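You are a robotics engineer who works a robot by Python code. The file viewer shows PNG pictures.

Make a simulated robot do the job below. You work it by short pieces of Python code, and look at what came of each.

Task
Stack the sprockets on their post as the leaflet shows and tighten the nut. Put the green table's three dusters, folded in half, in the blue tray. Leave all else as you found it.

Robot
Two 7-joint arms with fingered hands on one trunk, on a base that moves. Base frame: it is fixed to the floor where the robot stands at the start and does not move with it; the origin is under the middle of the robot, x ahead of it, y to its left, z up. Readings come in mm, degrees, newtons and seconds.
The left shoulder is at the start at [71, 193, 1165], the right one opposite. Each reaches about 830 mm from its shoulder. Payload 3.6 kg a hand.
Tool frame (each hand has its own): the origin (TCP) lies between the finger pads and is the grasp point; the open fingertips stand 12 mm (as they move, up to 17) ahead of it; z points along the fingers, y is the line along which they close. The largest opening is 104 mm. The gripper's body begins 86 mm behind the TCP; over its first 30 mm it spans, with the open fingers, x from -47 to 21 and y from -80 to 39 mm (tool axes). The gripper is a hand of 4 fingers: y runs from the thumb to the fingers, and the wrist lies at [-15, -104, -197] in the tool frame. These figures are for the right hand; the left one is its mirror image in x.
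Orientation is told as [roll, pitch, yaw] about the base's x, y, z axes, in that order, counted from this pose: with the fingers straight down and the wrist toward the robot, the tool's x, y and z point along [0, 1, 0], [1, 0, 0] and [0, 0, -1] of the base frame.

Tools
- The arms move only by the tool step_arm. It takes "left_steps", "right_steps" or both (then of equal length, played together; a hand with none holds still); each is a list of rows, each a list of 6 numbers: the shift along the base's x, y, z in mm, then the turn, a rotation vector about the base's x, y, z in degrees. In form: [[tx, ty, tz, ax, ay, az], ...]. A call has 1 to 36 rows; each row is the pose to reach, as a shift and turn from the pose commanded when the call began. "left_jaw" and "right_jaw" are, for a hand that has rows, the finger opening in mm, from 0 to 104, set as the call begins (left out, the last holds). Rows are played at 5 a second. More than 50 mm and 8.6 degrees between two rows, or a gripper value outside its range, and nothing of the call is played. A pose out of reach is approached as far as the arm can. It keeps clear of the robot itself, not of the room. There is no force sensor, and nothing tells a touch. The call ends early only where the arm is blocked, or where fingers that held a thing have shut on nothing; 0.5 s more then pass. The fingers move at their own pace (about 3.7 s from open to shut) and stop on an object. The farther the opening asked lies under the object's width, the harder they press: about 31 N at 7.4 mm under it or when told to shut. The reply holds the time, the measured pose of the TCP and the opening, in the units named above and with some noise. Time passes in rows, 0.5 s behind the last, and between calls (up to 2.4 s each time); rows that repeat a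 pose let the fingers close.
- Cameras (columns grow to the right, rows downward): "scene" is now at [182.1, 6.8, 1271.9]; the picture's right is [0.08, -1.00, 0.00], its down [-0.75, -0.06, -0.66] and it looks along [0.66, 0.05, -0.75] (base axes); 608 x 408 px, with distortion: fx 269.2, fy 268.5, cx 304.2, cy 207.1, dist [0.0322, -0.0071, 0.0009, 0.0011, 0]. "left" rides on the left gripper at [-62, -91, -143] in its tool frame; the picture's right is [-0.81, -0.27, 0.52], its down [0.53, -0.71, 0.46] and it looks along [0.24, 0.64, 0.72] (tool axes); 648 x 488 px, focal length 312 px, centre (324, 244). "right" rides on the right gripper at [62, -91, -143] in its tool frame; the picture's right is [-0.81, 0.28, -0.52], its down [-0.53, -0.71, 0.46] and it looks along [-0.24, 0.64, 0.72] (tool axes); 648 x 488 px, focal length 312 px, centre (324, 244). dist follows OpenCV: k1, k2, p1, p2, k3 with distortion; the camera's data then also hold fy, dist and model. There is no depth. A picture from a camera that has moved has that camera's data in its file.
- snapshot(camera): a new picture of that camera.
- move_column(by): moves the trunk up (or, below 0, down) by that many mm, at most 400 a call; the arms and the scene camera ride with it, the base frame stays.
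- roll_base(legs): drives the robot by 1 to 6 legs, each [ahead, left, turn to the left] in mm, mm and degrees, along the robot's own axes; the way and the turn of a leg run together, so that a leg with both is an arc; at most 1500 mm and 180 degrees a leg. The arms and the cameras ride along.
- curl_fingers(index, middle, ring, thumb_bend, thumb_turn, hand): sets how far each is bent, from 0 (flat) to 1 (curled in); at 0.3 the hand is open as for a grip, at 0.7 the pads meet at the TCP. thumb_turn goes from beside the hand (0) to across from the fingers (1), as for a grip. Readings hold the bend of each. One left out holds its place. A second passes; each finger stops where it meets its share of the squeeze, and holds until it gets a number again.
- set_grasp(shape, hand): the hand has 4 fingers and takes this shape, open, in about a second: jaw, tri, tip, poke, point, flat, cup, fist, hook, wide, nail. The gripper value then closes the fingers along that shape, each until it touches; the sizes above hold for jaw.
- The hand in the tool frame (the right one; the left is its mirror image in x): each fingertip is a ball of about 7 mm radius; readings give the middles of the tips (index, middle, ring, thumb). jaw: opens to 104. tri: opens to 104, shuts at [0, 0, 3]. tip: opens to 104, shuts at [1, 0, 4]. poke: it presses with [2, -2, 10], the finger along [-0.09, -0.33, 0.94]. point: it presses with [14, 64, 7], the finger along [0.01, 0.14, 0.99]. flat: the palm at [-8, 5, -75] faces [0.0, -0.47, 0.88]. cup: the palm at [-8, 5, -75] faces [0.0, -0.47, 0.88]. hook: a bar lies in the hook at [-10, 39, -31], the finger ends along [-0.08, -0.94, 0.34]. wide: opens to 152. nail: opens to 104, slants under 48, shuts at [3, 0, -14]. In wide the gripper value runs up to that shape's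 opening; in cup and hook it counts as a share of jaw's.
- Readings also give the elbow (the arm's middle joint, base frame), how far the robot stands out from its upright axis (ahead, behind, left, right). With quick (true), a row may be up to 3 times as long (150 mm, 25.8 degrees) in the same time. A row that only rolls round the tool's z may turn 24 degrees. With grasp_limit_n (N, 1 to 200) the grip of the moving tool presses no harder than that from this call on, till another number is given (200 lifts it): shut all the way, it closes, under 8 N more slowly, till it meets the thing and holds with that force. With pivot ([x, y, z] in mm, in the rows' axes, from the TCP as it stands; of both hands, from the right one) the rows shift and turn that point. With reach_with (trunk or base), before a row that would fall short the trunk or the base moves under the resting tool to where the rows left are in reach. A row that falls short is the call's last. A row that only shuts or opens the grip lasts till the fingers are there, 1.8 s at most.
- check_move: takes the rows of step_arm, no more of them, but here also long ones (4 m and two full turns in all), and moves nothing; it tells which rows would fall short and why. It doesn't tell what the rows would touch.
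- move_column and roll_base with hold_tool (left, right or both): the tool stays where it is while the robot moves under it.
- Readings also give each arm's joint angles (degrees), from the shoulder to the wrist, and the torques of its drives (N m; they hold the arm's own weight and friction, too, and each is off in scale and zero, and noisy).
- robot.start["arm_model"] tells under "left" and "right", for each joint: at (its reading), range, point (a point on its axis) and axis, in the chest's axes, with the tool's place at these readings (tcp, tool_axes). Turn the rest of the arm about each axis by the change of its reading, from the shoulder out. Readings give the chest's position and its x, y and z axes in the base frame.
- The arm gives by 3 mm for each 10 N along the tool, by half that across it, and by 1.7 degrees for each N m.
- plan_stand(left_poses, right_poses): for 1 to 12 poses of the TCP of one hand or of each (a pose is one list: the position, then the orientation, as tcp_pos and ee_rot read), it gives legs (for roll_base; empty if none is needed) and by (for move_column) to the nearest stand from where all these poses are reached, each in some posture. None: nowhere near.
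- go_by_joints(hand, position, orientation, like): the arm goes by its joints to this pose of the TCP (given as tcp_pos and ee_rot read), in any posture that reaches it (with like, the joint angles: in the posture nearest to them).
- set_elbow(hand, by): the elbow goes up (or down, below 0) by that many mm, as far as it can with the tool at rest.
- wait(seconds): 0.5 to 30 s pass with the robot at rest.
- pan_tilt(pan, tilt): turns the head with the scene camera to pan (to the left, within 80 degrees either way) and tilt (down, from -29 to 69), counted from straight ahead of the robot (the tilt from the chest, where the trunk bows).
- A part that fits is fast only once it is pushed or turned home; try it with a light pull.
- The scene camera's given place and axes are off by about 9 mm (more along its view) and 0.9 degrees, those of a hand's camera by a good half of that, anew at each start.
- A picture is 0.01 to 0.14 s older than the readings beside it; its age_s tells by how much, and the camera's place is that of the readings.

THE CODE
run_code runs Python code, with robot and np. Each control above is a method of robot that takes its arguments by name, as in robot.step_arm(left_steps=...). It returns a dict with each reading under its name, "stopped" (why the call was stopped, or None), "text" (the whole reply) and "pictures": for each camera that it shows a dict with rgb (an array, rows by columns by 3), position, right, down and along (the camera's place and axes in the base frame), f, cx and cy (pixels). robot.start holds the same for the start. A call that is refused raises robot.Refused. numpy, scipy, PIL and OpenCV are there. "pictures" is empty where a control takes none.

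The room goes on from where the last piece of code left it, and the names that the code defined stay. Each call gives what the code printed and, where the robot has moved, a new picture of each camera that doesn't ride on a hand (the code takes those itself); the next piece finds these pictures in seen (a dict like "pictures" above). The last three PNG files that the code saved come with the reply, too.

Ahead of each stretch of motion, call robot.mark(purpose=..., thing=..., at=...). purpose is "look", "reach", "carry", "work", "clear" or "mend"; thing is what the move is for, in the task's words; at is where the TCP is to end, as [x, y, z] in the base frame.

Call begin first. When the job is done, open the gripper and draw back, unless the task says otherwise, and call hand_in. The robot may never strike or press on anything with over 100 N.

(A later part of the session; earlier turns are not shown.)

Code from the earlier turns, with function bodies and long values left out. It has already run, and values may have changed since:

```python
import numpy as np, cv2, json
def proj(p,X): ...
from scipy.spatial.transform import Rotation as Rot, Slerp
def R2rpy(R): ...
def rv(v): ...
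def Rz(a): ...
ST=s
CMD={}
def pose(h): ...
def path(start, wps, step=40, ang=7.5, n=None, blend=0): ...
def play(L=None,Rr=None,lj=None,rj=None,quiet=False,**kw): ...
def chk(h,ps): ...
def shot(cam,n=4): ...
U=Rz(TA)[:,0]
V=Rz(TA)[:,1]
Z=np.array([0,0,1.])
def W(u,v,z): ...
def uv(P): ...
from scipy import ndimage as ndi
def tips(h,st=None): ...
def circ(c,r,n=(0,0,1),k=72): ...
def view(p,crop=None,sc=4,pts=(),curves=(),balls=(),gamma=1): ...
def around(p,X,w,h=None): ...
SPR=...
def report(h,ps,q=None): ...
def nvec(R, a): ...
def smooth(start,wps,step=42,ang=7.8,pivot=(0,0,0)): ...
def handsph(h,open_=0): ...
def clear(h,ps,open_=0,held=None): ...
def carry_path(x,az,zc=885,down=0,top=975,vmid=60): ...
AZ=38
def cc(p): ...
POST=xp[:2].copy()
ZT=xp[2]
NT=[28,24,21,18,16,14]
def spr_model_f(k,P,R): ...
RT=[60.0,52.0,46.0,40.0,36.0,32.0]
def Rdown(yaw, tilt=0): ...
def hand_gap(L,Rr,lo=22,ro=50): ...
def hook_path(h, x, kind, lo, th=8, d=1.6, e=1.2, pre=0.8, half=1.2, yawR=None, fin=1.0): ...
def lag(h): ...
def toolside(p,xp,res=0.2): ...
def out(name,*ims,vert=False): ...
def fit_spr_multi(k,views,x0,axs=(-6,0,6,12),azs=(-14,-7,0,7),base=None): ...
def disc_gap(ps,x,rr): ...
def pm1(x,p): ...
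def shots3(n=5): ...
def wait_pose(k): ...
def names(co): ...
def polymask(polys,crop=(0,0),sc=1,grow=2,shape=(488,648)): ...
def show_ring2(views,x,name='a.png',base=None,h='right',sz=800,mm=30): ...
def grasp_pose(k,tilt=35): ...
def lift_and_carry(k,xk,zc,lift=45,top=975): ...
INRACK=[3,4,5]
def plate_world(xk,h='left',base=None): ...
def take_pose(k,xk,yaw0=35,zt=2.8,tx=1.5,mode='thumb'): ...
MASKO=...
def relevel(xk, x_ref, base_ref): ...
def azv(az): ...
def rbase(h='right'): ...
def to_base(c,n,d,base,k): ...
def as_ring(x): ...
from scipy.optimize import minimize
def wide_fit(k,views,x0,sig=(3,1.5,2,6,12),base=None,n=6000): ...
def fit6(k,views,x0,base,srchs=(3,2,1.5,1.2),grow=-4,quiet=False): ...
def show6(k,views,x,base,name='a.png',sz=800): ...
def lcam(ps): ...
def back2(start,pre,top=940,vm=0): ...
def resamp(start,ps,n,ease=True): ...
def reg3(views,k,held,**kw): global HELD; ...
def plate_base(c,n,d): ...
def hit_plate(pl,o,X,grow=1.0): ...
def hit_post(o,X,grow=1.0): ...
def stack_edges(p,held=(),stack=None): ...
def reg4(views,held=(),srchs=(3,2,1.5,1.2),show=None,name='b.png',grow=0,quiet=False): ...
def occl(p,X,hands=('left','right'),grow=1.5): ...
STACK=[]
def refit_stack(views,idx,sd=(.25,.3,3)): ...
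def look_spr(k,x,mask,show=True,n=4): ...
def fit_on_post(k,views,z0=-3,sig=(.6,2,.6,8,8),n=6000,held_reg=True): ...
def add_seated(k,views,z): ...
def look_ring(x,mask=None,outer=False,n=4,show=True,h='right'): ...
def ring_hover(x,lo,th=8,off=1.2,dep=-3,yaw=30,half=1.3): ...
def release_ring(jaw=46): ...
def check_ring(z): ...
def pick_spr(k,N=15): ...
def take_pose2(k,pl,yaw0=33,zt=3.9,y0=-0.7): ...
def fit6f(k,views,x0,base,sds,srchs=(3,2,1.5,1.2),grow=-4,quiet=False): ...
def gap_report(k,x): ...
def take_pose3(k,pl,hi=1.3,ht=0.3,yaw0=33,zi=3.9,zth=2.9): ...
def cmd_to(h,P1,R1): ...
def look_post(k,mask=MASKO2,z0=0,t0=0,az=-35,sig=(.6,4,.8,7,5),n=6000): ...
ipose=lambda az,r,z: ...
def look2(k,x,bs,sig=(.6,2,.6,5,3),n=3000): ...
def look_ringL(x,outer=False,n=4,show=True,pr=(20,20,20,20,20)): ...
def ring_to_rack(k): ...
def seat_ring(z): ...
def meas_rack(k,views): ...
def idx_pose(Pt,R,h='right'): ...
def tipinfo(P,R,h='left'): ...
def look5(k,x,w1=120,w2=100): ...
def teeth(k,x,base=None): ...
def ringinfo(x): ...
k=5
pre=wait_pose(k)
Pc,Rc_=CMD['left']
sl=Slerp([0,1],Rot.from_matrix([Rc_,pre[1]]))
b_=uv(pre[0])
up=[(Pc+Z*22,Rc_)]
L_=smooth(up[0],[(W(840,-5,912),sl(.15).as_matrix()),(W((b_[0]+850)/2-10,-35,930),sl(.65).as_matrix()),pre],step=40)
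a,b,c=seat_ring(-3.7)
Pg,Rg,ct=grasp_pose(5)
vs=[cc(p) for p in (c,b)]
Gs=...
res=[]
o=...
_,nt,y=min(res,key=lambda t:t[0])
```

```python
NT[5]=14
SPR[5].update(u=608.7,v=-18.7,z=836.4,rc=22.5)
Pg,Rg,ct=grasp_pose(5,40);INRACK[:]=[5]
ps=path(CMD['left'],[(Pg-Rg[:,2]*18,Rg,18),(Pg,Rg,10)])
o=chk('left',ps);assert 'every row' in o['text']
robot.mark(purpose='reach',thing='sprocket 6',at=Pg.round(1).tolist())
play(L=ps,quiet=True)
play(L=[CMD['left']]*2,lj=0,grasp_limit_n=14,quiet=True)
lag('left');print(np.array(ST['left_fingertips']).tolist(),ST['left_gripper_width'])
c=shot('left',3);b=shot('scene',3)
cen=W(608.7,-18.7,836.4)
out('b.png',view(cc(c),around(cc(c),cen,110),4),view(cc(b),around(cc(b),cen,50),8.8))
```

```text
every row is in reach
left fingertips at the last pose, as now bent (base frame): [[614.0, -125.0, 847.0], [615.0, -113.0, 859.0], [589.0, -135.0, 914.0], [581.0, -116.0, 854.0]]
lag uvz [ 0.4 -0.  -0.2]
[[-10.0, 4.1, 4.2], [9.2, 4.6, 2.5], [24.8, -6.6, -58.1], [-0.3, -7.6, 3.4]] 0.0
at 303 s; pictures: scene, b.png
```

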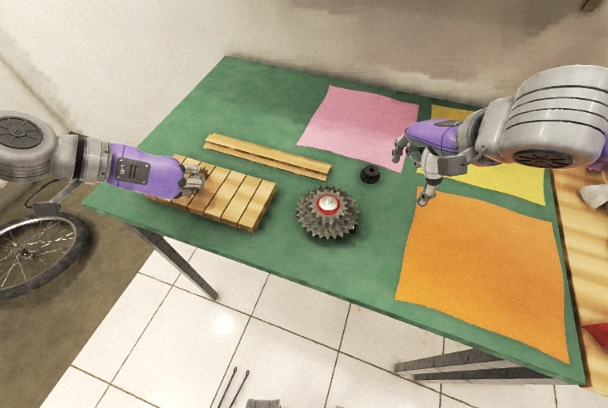

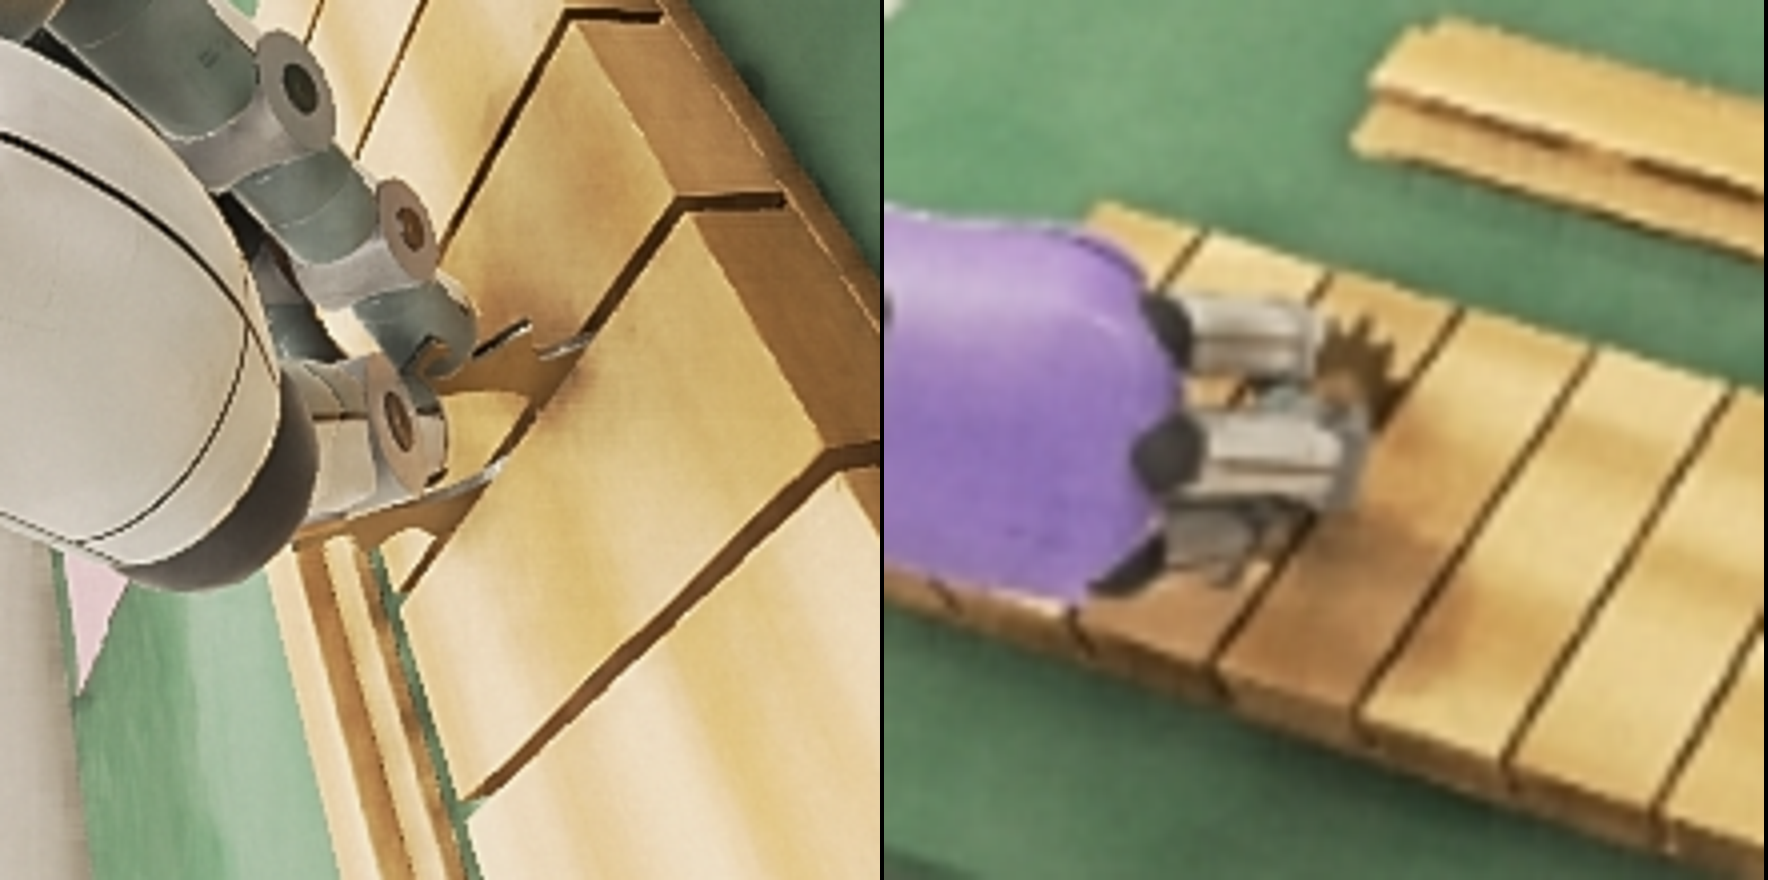

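```python
xk=np.r_[0.5,-2,26,0,0,0,RT[5],8.54,16.19];INRACK[:]=[5]
Pc,Rc_=CMD['left'];p1=path(CMD['left'],[(Pc+Z*12,Rc_,12),(Pc+Z*36,Rc_,24)])
sv=CMD['left'];CMD['left']=p1[-1]
try: p2=carry_path(xk,AZ,zc=ZT+17,down=21,top=935,vmid=50)
finally: CMD['left']=sv
clear('left',p2,0,held=(xk,32));report('left',p1+p2)
BS0=idx_pose(W(*POST,ZT+12)+azv(42)*57,Rdown(55))
pr=smooth(CMD['right'],[BS0]);n=len(p1)+len(p2)
pr=[CMD['right']]*(n-5)+resamp(CMD['right'],pr,5)
hand_gap(p1+p2,pr,0,80)
sp=handsph('right',80);m=999
for (P,R),(P2,R2) in zip(p1+p2,pr):
    D=circ(P+R@xk[:3],32,nvec(R,xk[3:5]),40);C=sp[:,:3]@R2.T+P2
    m=min(m,(np.linalg.norm(D[:,None]-C[None],axis=2)-sp[:,3][None]).min())
print('disc-right',m)
o=chk('left',p1+p2);assert 'every row' in o['text'] and m>8
robot.mark(purpose='carry',thing='sprocket 6',at=p2[-1][0].round(1).tolist())
play(L=p1+p2,Rr=pr);lag('left')
print(np.array(ST['left_fingertips']).tolist())
bs=pose('left')
a=shot('right',3);c=shot('left',3);b=shot('scene',3);a['mask']=MASKO
xw=wide_fit(5,[a,c],xk,sig=(2,1.5,2,6,8),base=bs,n=5000)
x6,vs=look5(5,xw)
```

```text
clear hand-rack 39 hand-table 63 hand-post 13 | disc-rack 2 disc-post 16
n 18 worst 0.0 margin 11 q [ 118.   44. -116.  133.   45.  -49. -127.] maxdq 9.0 elb [ 514. -228. 1154.] min elb z 1145.0
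hand gap 50
disc-right 14.233227515885428
every row is in reach
left fingertips at the last pose, as now bent (base frame): [[835.0, -129.0, 880.0], [847.0, -143.0, 880.0], [820.0, -191.0, 913.0], [844.0, -134.0, 891.0]]
t 307.3 stopped None base [899.9, -566.1, 96.8] chest [894.9, -510.5, 1175.9]
left [840.3, -137.5, 885.5] [0.1, 69.1, -135.9] w 0.0 q [118.3, 43.7, -116.0, 133.4, 44.7, -49.0, -126.3] elb [478.0, -297.0, 1154.0]
right [935.7, -115.7, 876.8] [-0.2, 0.0, 137.0] w 76.0 q [112.6, 54.5, -103.2, 128.4, -131.1, 50.1, -132.2] elb [1296.0, -241.0, 1140.0]
lag uvz [ 0.3 -0.4 -0.2]
[[-7.0, 4.8, 4.0], [7.8, 5.0, 3.4], [25.4, -4.1, -65.9], [-1.2, -6.8, 2.4]]
-21.05 [ 3.2 -1.8 25.3  8.6  2.2  2.6]
-21.04 [ 3.2 -1.8 25.3  8.6  2.2  2.7]
-21.03 [ 3.1 -1.9 25.4  8.6  2.2  2.4]
right shift [-0.8  0.4] 163 res 0.42
left shift [ 2.1 -0.5] 99 res 0.30
scene shift [-0.2  0.3] 144 res 0.32
x [ 3.68 -2.65 25.48  6.06  2.12  1.4  -0.01  0.01 -0.   -0.09 -0.    0.07 -0.02 -0.16 -0.01] [(72, 0.13), (47, 0.28), (57, 0.19)] 
 centre-post [ 2.69 -2.55 17.67] tilt(u,v) deg [10.67 10.27]
tilt 15.0 low az 46 offset along 0.17 across 3.70 depth -12.28
at 307 s; pictures: scene, b.png, a.png
```

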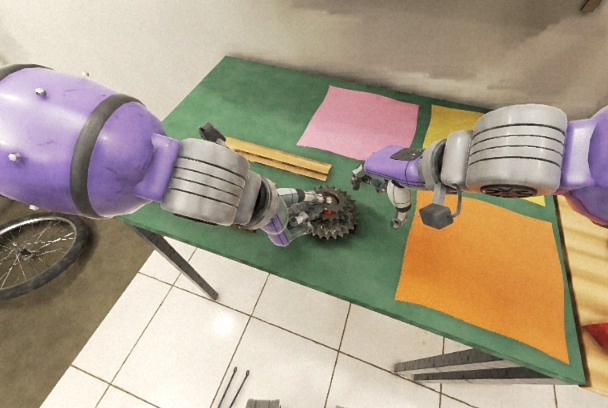

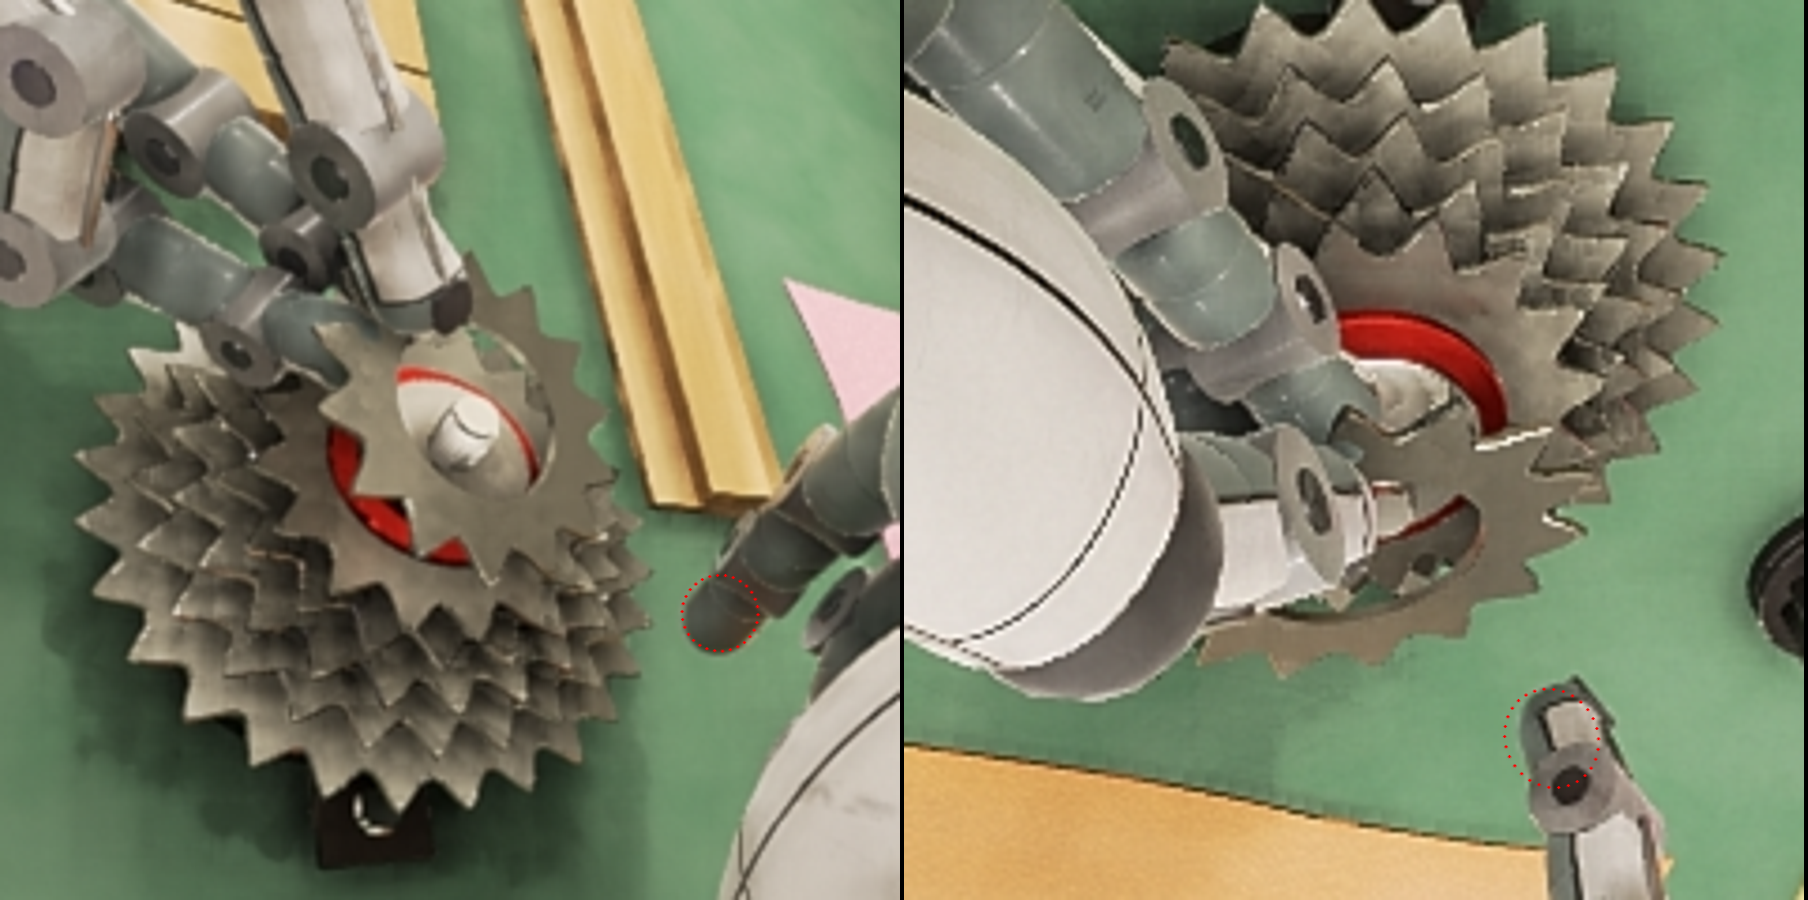

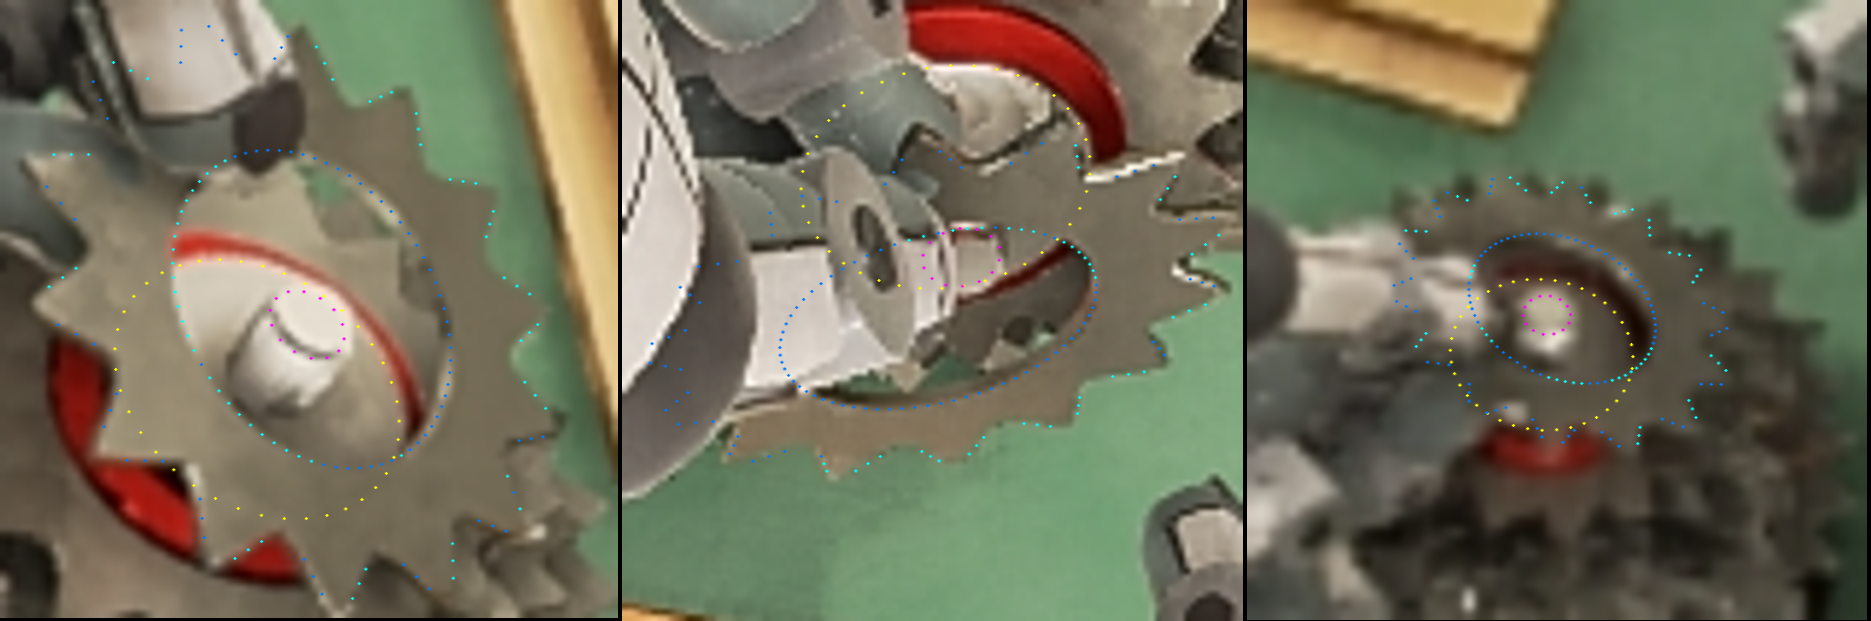

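```python
LO=45
hp=hook_path('left',x6,'spr',azv(LO),15)['ps']
for row in [(14,.6,1.1),(15,.6,.9),(16,.6,.7),(17,.7,.5)]:
    P,R=hp(*row);print(row,tipinfo(P,R),R2rpy(R).round(1))
cw,nw,dw=plate_world(x6);print('S6 tooth az',np.degrees(np.arctan2(dw@U,dw@V))%(360/14))
for k_,c_,n_,d_ in STACK:
    if k_>=3: print(k_,'tooth az',(np.degrees(np.arctan2(d_@U,d_@V))%(360/NT[k_])+np.arange(NT[k_])*360/NT[k_]).round(0))
d=uv(teeth(5,x6)-cw);print(np.sort(np.degrees(np.arctan2(d[:,0],d[:,1]))%360).round(0))
d=uv(tips('left')-cw);print((np.degrees(np.arctan2(d[:,0],d[:,1]))%360).round(0))
```

```text
(14, 0.6, 1.1) [[24.5, 4.3], [23.1, 4.4], [20.3, 15.8]] [   1.2   69.9 -134.9]
(15, 0.6, 0.9) [[24.5, 5.2], [23.1, 5.3], [20.1, 16.6]] [   0.8   68.9 -135.3]
(16, 0.6, 0.7) [[24.5, 6.0], [23.1, 6.1], [19.9, 17.4]] [   0.4   67.9 -135.6]
(17, 0.7, 0.5) [[24.4, 6.9], [23.0, 7.0], [19.5, 18.2]] [   0.1   67.  -135.9]
S6 tooth az 13.853204208006701
3 tooth az [ 12.  32.  52.  72.  92. 112. 132. 152. 172. 192. 212. 232. 252. 272. 292. 312. 332. 352.]
4 tooth az [ 18.  40.  63.  85. 108. 130. 153. 175. 198. 220. 243. 265. 288. 310. 333. 355.]
[ 13.  40.  66.  92. 118. 142. 167. 193. 220. 246. 272. 298. 322. 347.]
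[243. 208. 204. 232.]
at 307 s; pictures: none, as the robot has not moved
```

```python
def yawed(p,a):
    c0=W(*POST,ZT);Q=Rz(-a);return (c0+Q@(p[0]-c0),Q@p[1])
pl=path(CMD['left'],[yawed(hp(17,1.6,-2.5),11.3)+(7,)],ang=5)+[yawed(hp(17,1.6,-.6),11.3),yawed(hp(17,1.6,.7),11.3)]
BS1=idx_pose(W(*POST,ZT+0)+azv(51.5)*43,Rdown(55))
pr=resamp(CMD['right'],[BS1],len(pl)-1)
hand_gap(pl,pr,0,80);report('left',pl);o=chk('left',pl);assert 'every row' in o['text']
robot.mark(purpose='carry',thing='sprocket 6',at=pl[-1][0].round(1).tolist())
play(L=pl,Rr=pr,grasp_limit_n=14);lag('left');lag('right')
print(np.array(ST['left_fingertips']).tolist(),(tips('left')[:,2]-ZT).round(1))
x6,vs=look5(5,x6)
print({k:v for k,v in ST.items() if k.startswith('left') and k not in('left_fingertips',)})
```

```text
hand gap 34
n 5 worst 0.0 margin 13 q [ 124.   43. -122.  127.   58.  -38. -147.] maxdq 8.0 elb [ 516. -226. 1175.] min elb z 1162.0
every row is in reach
left fingertips at the last pose, as now bent (base frame): [[835.0, -122.0, 869.0], [843.0, -135.0, 868.0], [801.0, -182.0, 904.0], [841.0, -126.0, 880.0]]
t 308.6 stopped None base [899.9, -566.1, 96.8] chest [895.1, -511.0, 1176.0]
left [837.2, -129.6, 876.1] [0.1, 67.1, -147.2] w 0.0 q [124.0, 43.3, -121.9, 126.9, 58.7, -38.3, -147.5] elb [478.0, -296.0, 1176.0]
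right [928.9, -130.7, 865.0] [-0.2, 0.0, 137.0] w 76.0 q [109.9, 53.5, -103.3, 130.3, -136.0, 51.7, -128.3] elb [1292.0, -239.0, 1129.0]
lag uvz [ 0.3 -0.5  2. ]
lag uvz [-0.6 -0.4  0.3]
[[-10.9, 2.9, 4.6], [8.1, 3.8, 3.0], [25.4, -4.1, -65.9], [-1.1, -8.4, 2.6]] [10.4 10.2 44.3 21.6]
right shift [-0.1 -0.3] 114 res 0.44
left shift [-0.6 -0.2] 89 res 0.46
scene shift [-0.4  0.2] 120 res 0.35
x [ 3.47 -6.28 25.28 12.45  2.1   1.8   0.02 -0.01  0.01 -1.31  0.1   0.22 -0.01  0.1   0.01] [(56, 0.19), (25, 0.34), (62, 0.44)] 
 centre-post [ 2.16  1.77 10.83] tilt(u,v) deg [9.2  5.22]
tilt 10.6 low az 60 offset along 2.75 across -0.47 depth -6.64
{'left_tcp_pos': [837.2, -129.6, 876.1], 'left_ee_rot': [0.1, 67.1, -147.2], 'left_gripper_width': 0.0, 'left_shape': 'tri', 'left_bend': [0.7, 0.71, 1.0, 0.7, 1.0], 'left_joint angles': [124.0, 43.3, -121.9, 126.9, 58.7, -38.3, -147.5], 'left_joint torques': [10.11, 0.13, 4.37, 0.1, -0.04, -0.14, -0.08], 'left_elbow': [478.0, -296.0, 1176.0], "left joints allow a turn about the tool's z of": [110.0, -280.0]}
at 309 s; pictures: scene, b.png, a.png
```

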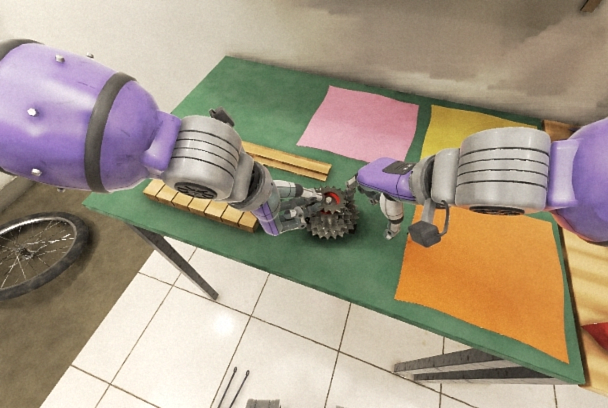

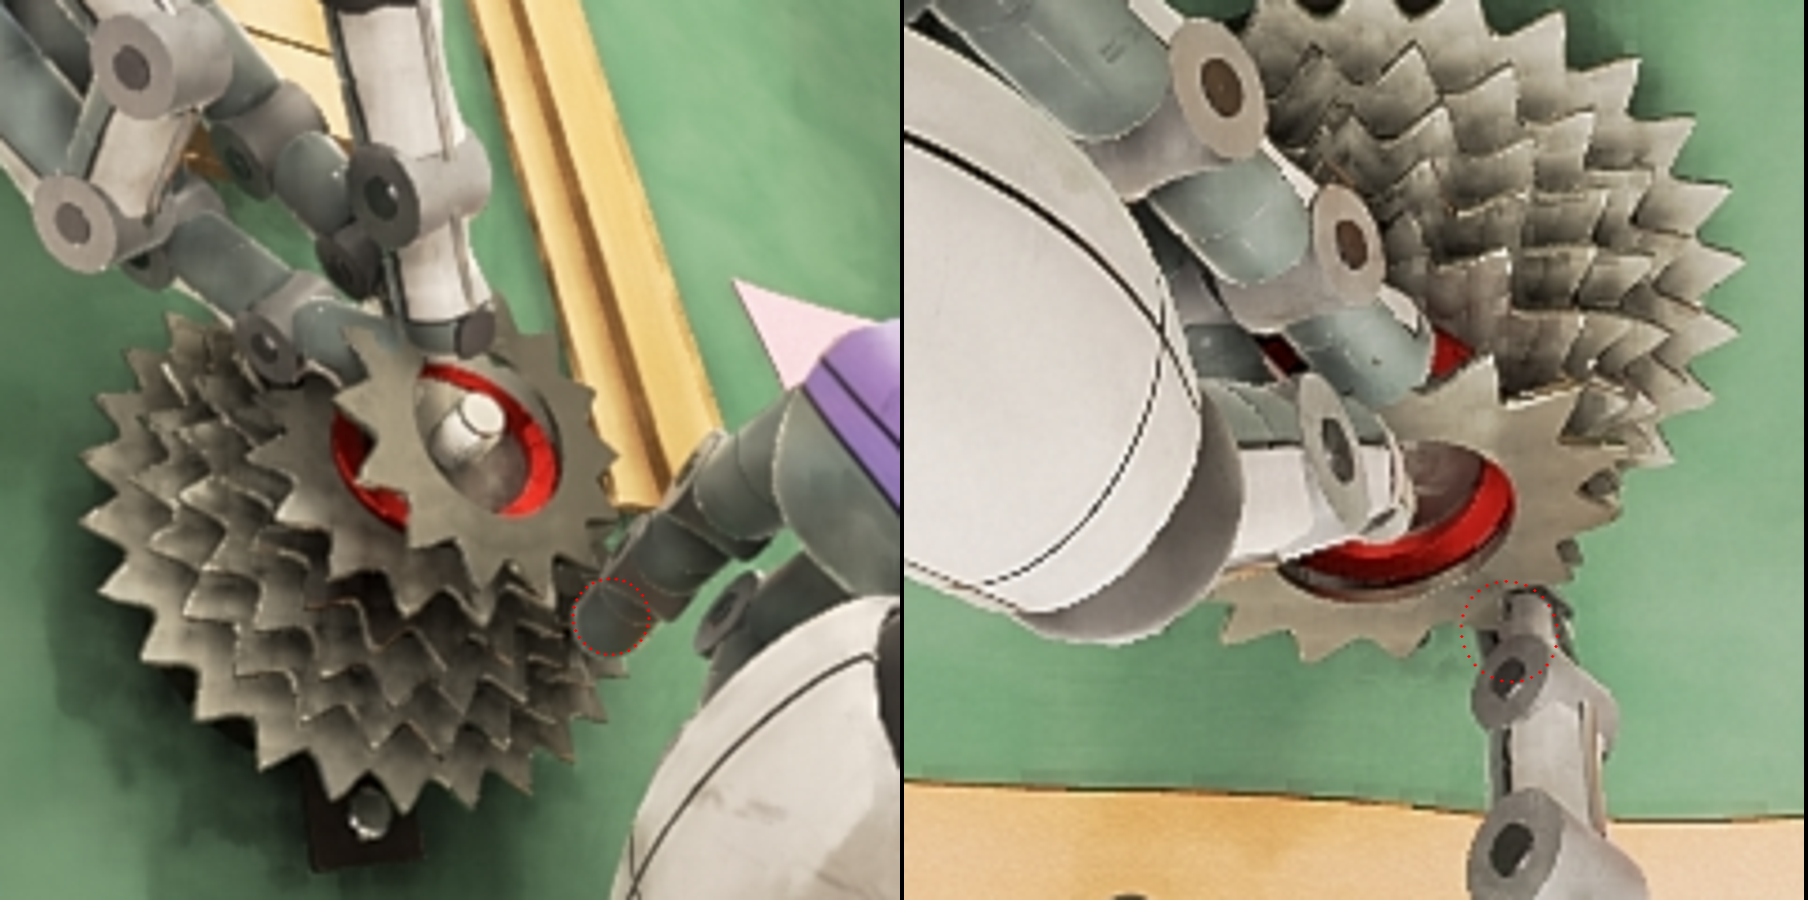

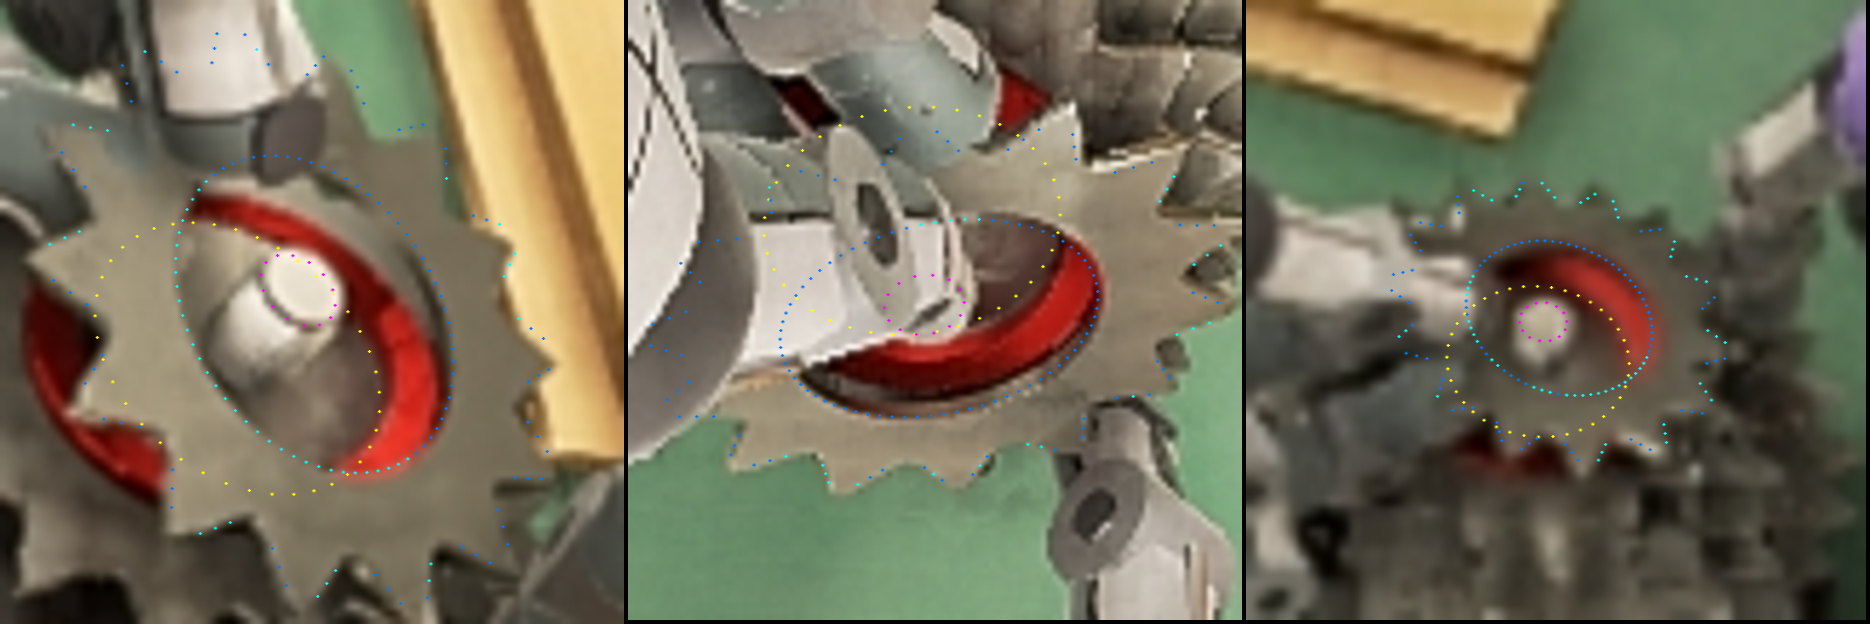

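```python
Pc,Rc_=CMD['left'];Pm,Rm=pose('left')
pv=Pc+Rc_@np.array([-1,-2,3.2]);ax=Rc_[:,0]*[1,1,0];ax/=np.linalg.norm(ax)
sgn=1 if (rv(ax*5)@Rc_)[2,2]<Rc_[2,2] else -1
def st(t,dz,da): 
    Q=rv(ax*sgn*t);return (pv+Q@(Pc-pv)+Z*dz+azv(52)*da+azv(142)*da,Q@Rc_)
pl=[st(3,2.7,.2),st(6,3,.4),st(9,2.7,.45),st(9,2.7,.45)]
print(R2rpy(pl[-1][1]))
RI_=Rdown(55)
pr=[idx_pose(W(*POST,ZT+z_)+azv(51.5)*r0,RI_) for r0,z_ in ((43.5,6),(42,13),(35,15),(27,13))]
hand_gap(pl,pr,0,80);report('left',pl);o=chk('left',pl);assert 'every row' in o['text']
robot.mark(purpose='carry',thing='sprocket 6',at=pl[-1][0].round(1).tolist())
play(L=pl,Rr=pr);lag('left');lag('right')
print(np.array(ST['left_fingertips']).tolist(),(tips('left')[:,2]-ZT).round(1))
x6,vs=look5(5,x6)
```

```text
[   0.1   58.  -147.2]
hand gap 18
n 4 worst 0.0 margin 18 q [ 129.   37. -123.  124.   71.  -45. -151.] maxdq 4.0 elb [ 538. -203. 1201.] min elb z 1186.0
every row is in reach
left fingertips at the last pose, as now bent (base frame): [[833.0, -119.0, 873.0], [843.0, -136.0, 872.0], [806.0, -180.0, 916.0], [843.0, -125.0, 883.0]]
t 309.8 stopped None base [899.9, -566.1, 96.8] chest [894.7, -510.5, 1175.9]
left [837.6, -129.4, 877.5] [-0.2, 58.1, -147.6] w 0.0 q [129.1, 37.1, -122.4, 124.6, 70.8, -45.0, -150.7] elb [503.0, -275.0, 1200.0]
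right [915.5, -138.9, 877.8] [-0.2, 0.1, 136.9] w 76.0 q [110.7, 51.5, -101.8, 132.2, -135.3, 55.1, -125.9] elb [1284.0, -231.0, 1132.0]
lag uvz [ 0.  -0.2  0.1]
lag uvz [-0.2 -0.4  0.1]
[[-10.9, 2.9, 4.6], [7.9, 5.5, 4.0], [25.4, -4.1, -65.9], [-1.1, -8.4, 2.6]] [11.4  9.5 54.5 22. ]
right shift [0.3 0.1] 123 res 0.45
left shift [1.4 0.1] 101 res 0.30
scene shift [-0.1  0.3] 122 res 0.45
x [ 2.38 -3.89 26.65 12.04  4.25  1.53  0.02 -0.01  0.   -0.03 -0.52 -0.05  0.01  0.21  0.  ] [(56, 0.11), (53, 0.16), (48, 0.31)] 
 centre-post [1.04 2.12 5.49] tilt(u,v) deg [17.54  9.33]
tilt 20.3 low az 62 offset along 1.91 across -1.39 depth 1.33
at 310 s; pictures: scene, b.png, a.png
```

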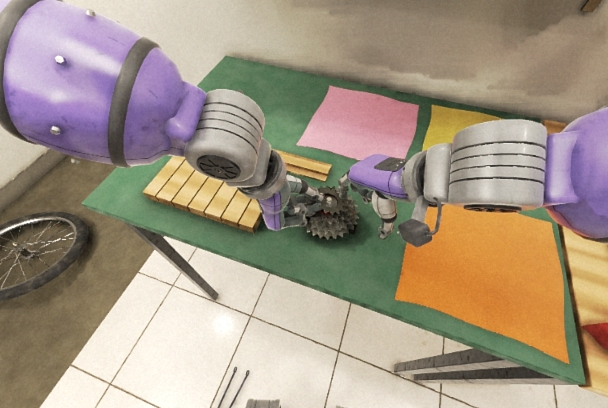

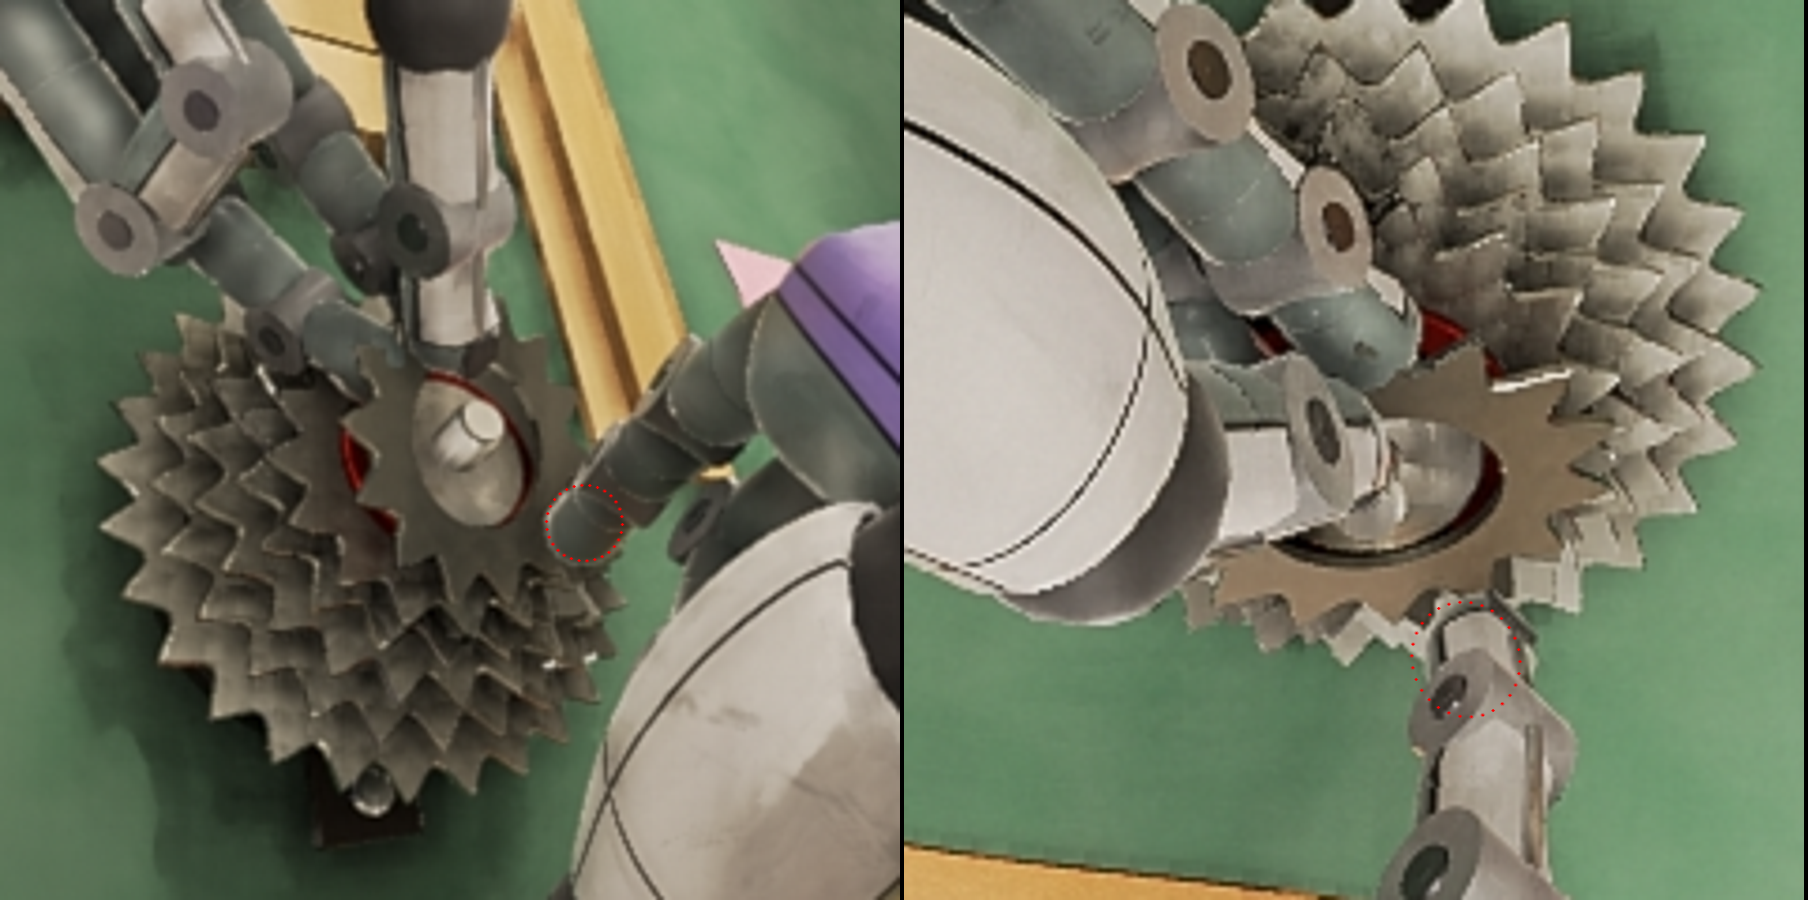

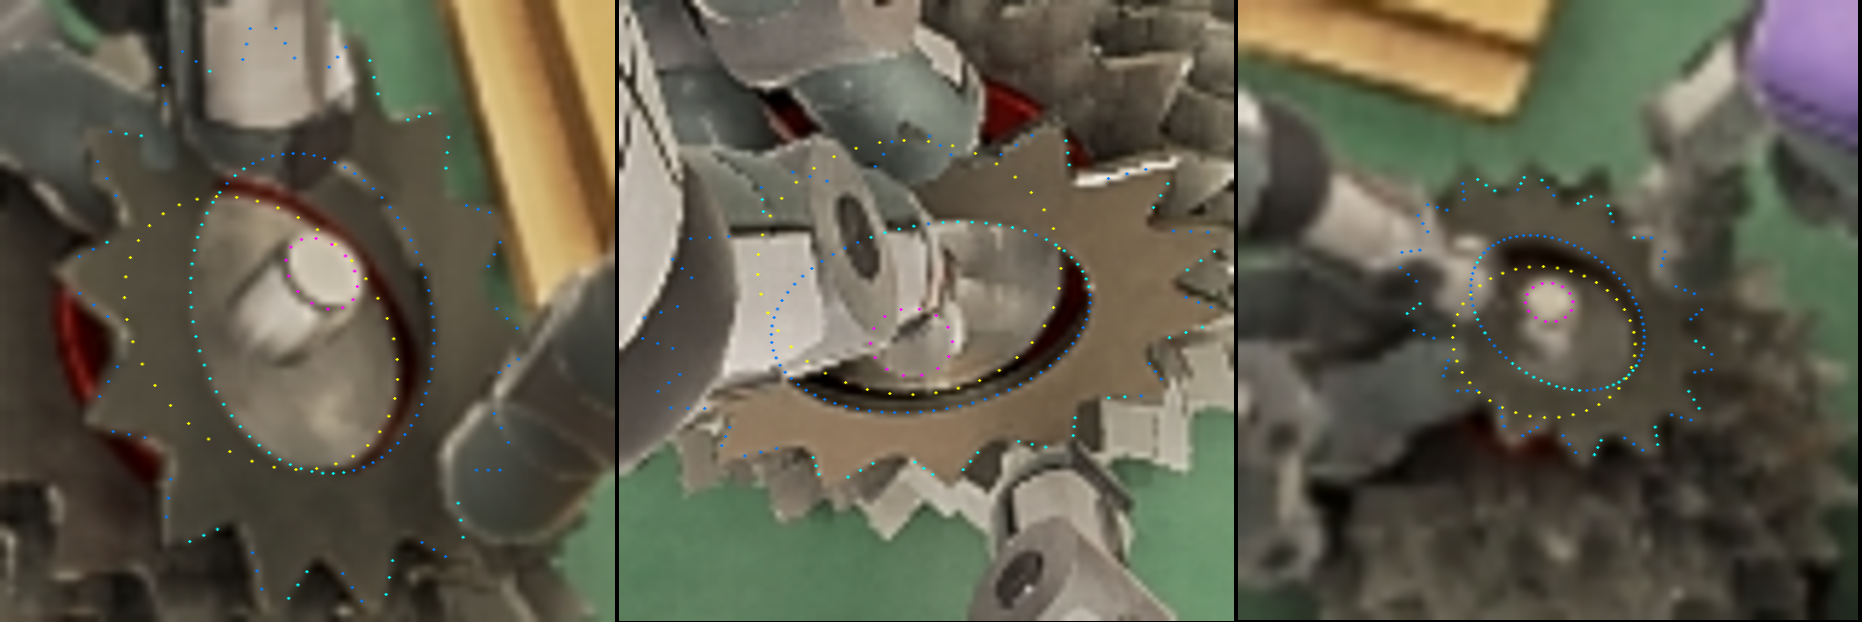

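```python
Pc,Rc_=CMD['left'];d=U*0.1-V*1.8
pl=[(Pc+d,Rc_)]*2
pr=[idx_pose(W(*POST,ZT+z_)+azv(54)*r0,RI_) for r0,z_ in ((26.8,10),(26.8,8))]
robot.mark(purpose='work',thing='sprocket 6',at=pl[-1][0].round(1).tolist())
play(L=pl,Rr=pr,quiet=True);lag('left');lag('right')
print(np.array(ST['left_fingertips']).tolist(),(tips('left')[:,2]-ZT).round(1))
x6,vs=look5(5,x6)
cw,nw,dw=plate_world(x6);Ti=tips('right')[0];print('index above mid-plane',(Ti-cw)@nw,Ti[2]-ZT)
```

```text
lag uvz [-0.3 -0.1  0.3]
lag uvz [-0.1  0.2 -0.5]
[[-7.9, 3.7, 3.7], [7.9, 5.5, 4.0], [25.4, -4.1, -65.9], [-0.2, -8.5, 2.7]] [11.4  9.7 54.6 22.3]
right shift [-0.3  0.4] 100 res 0.45
left shift [1.5 0.4] 111 res 0.35
scene shift [-0.2  0.1] 107 res 0.29
x [ 3.78 -4.22 26.36 12.01  3.38  1.74 -0.01 -0.    0.   -0.34  0.29  0.25  0.05 -0.14 -0.01] [(60, 0.25), (49, 0.25), (50, 0.13)] 
 centre-post [ 1.64 -0.73  6.17] tilt(u,v) deg [16.94  9.97]
tilt 20.1 low az 60 offset along 1.05 across 1.46 depth 0.58
index above mid-plane 10.055703116066889 7.482847651524025
at 311 s; pictures: scene, b.png, a.png
```

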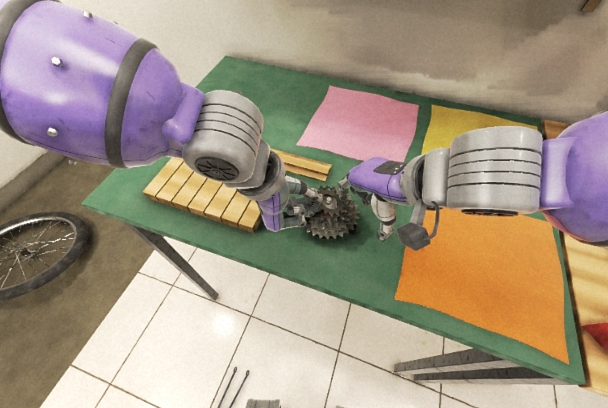

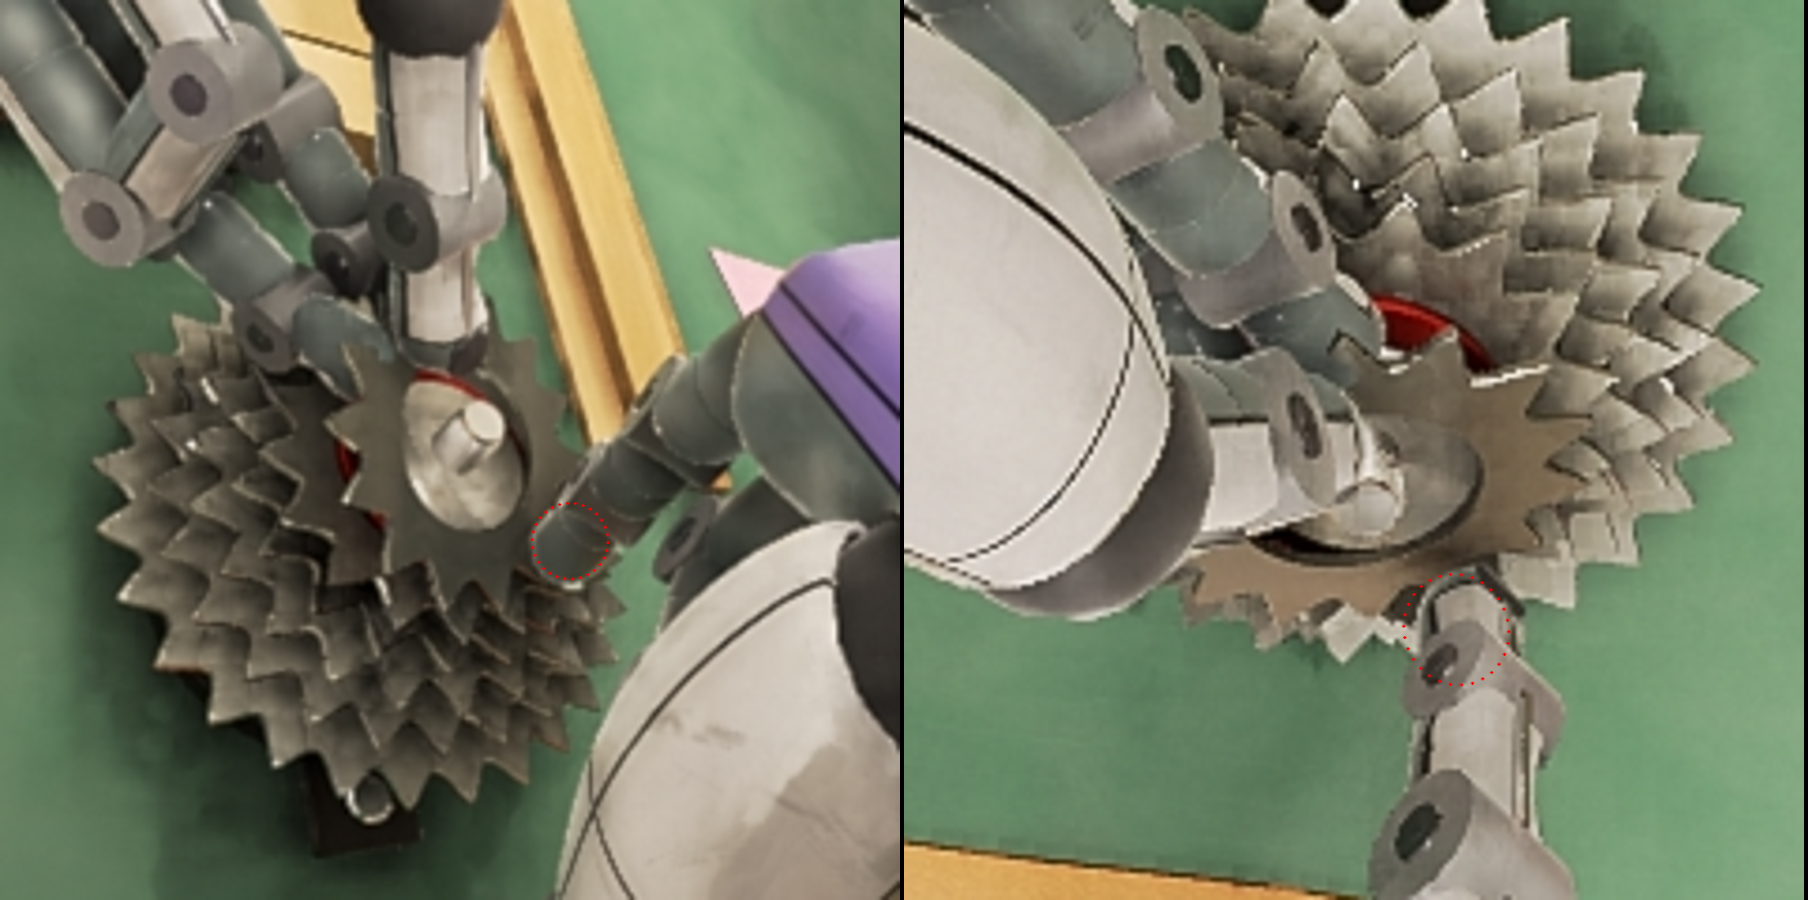

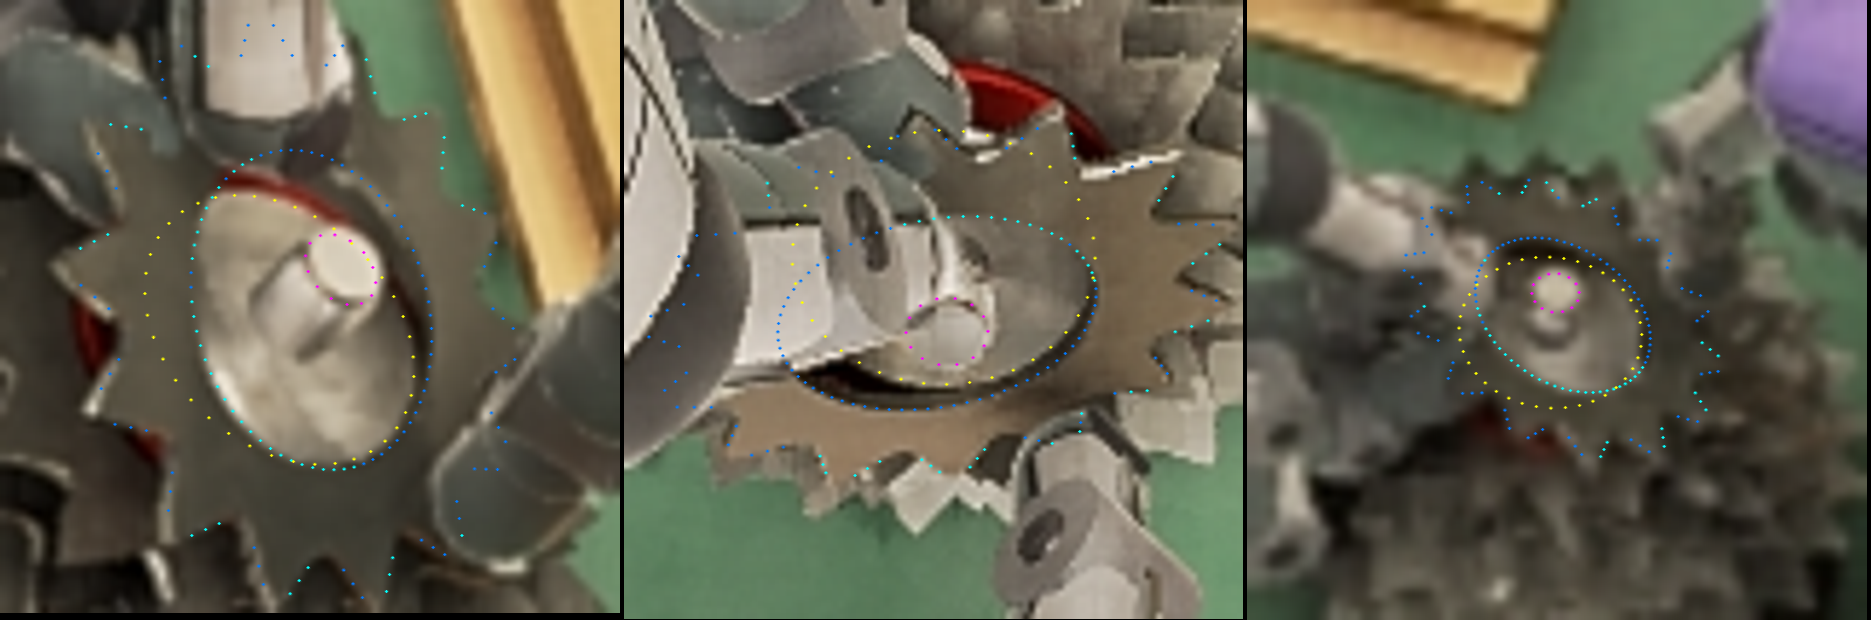

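```python
Pc,Rc_=CMD['left'];d=azv(345)*1.45
play(L=[(Pc+d,Rc_)],quiet=True);lag('left');lag('right')
print(np.array(ST['left_fingertips']).tolist(),(tips('left')[:,2]-ZT).round(1))
x6,vs=look5(5,x6)
cw,nw,dw=plate_world(x6);Ti=tips('right')[0];print('index above mid-plane',(Ti-cw)@nw,Ti[2]-ZT)
```

```text
lag uvz [-0.3 -0.6  0.4]
lag uvz [-0.   0.2 -0.1]
[[-7.4, 4.3, 3.5], [7.9, 5.5, 4.0], [25.4, -4.1, -65.9], [-0.2, -8.5, 2.7]] [11.1  9.8 54.8 22.4]
right shift [-0.3  0.4] 102 res 0.45
left shift [ 1.3 -0. ] 109 res 0.33
scene shift [-0.2  0.2] 115 res 0.36
x [ 4.16 -4.15 26.14 11.69  2.56  2.58 -0.01 -0.01  0.   -0.35  0.23  0.35  0.09 -0.06 -0.01] [(61, 0.3), (45, 0.19), (55, 0.16)] 
 centre-post [ 1.37 -0.21  6.29] tilt(u,v) deg [16.74 10.85]
tilt 20.4 low az 57 offset along 1.03 across 0.93 depth 0.55
index above mid-plane 8.830672486966638 6.082509552598481
at 311 s; pictures: scene, b.png, a.png
```

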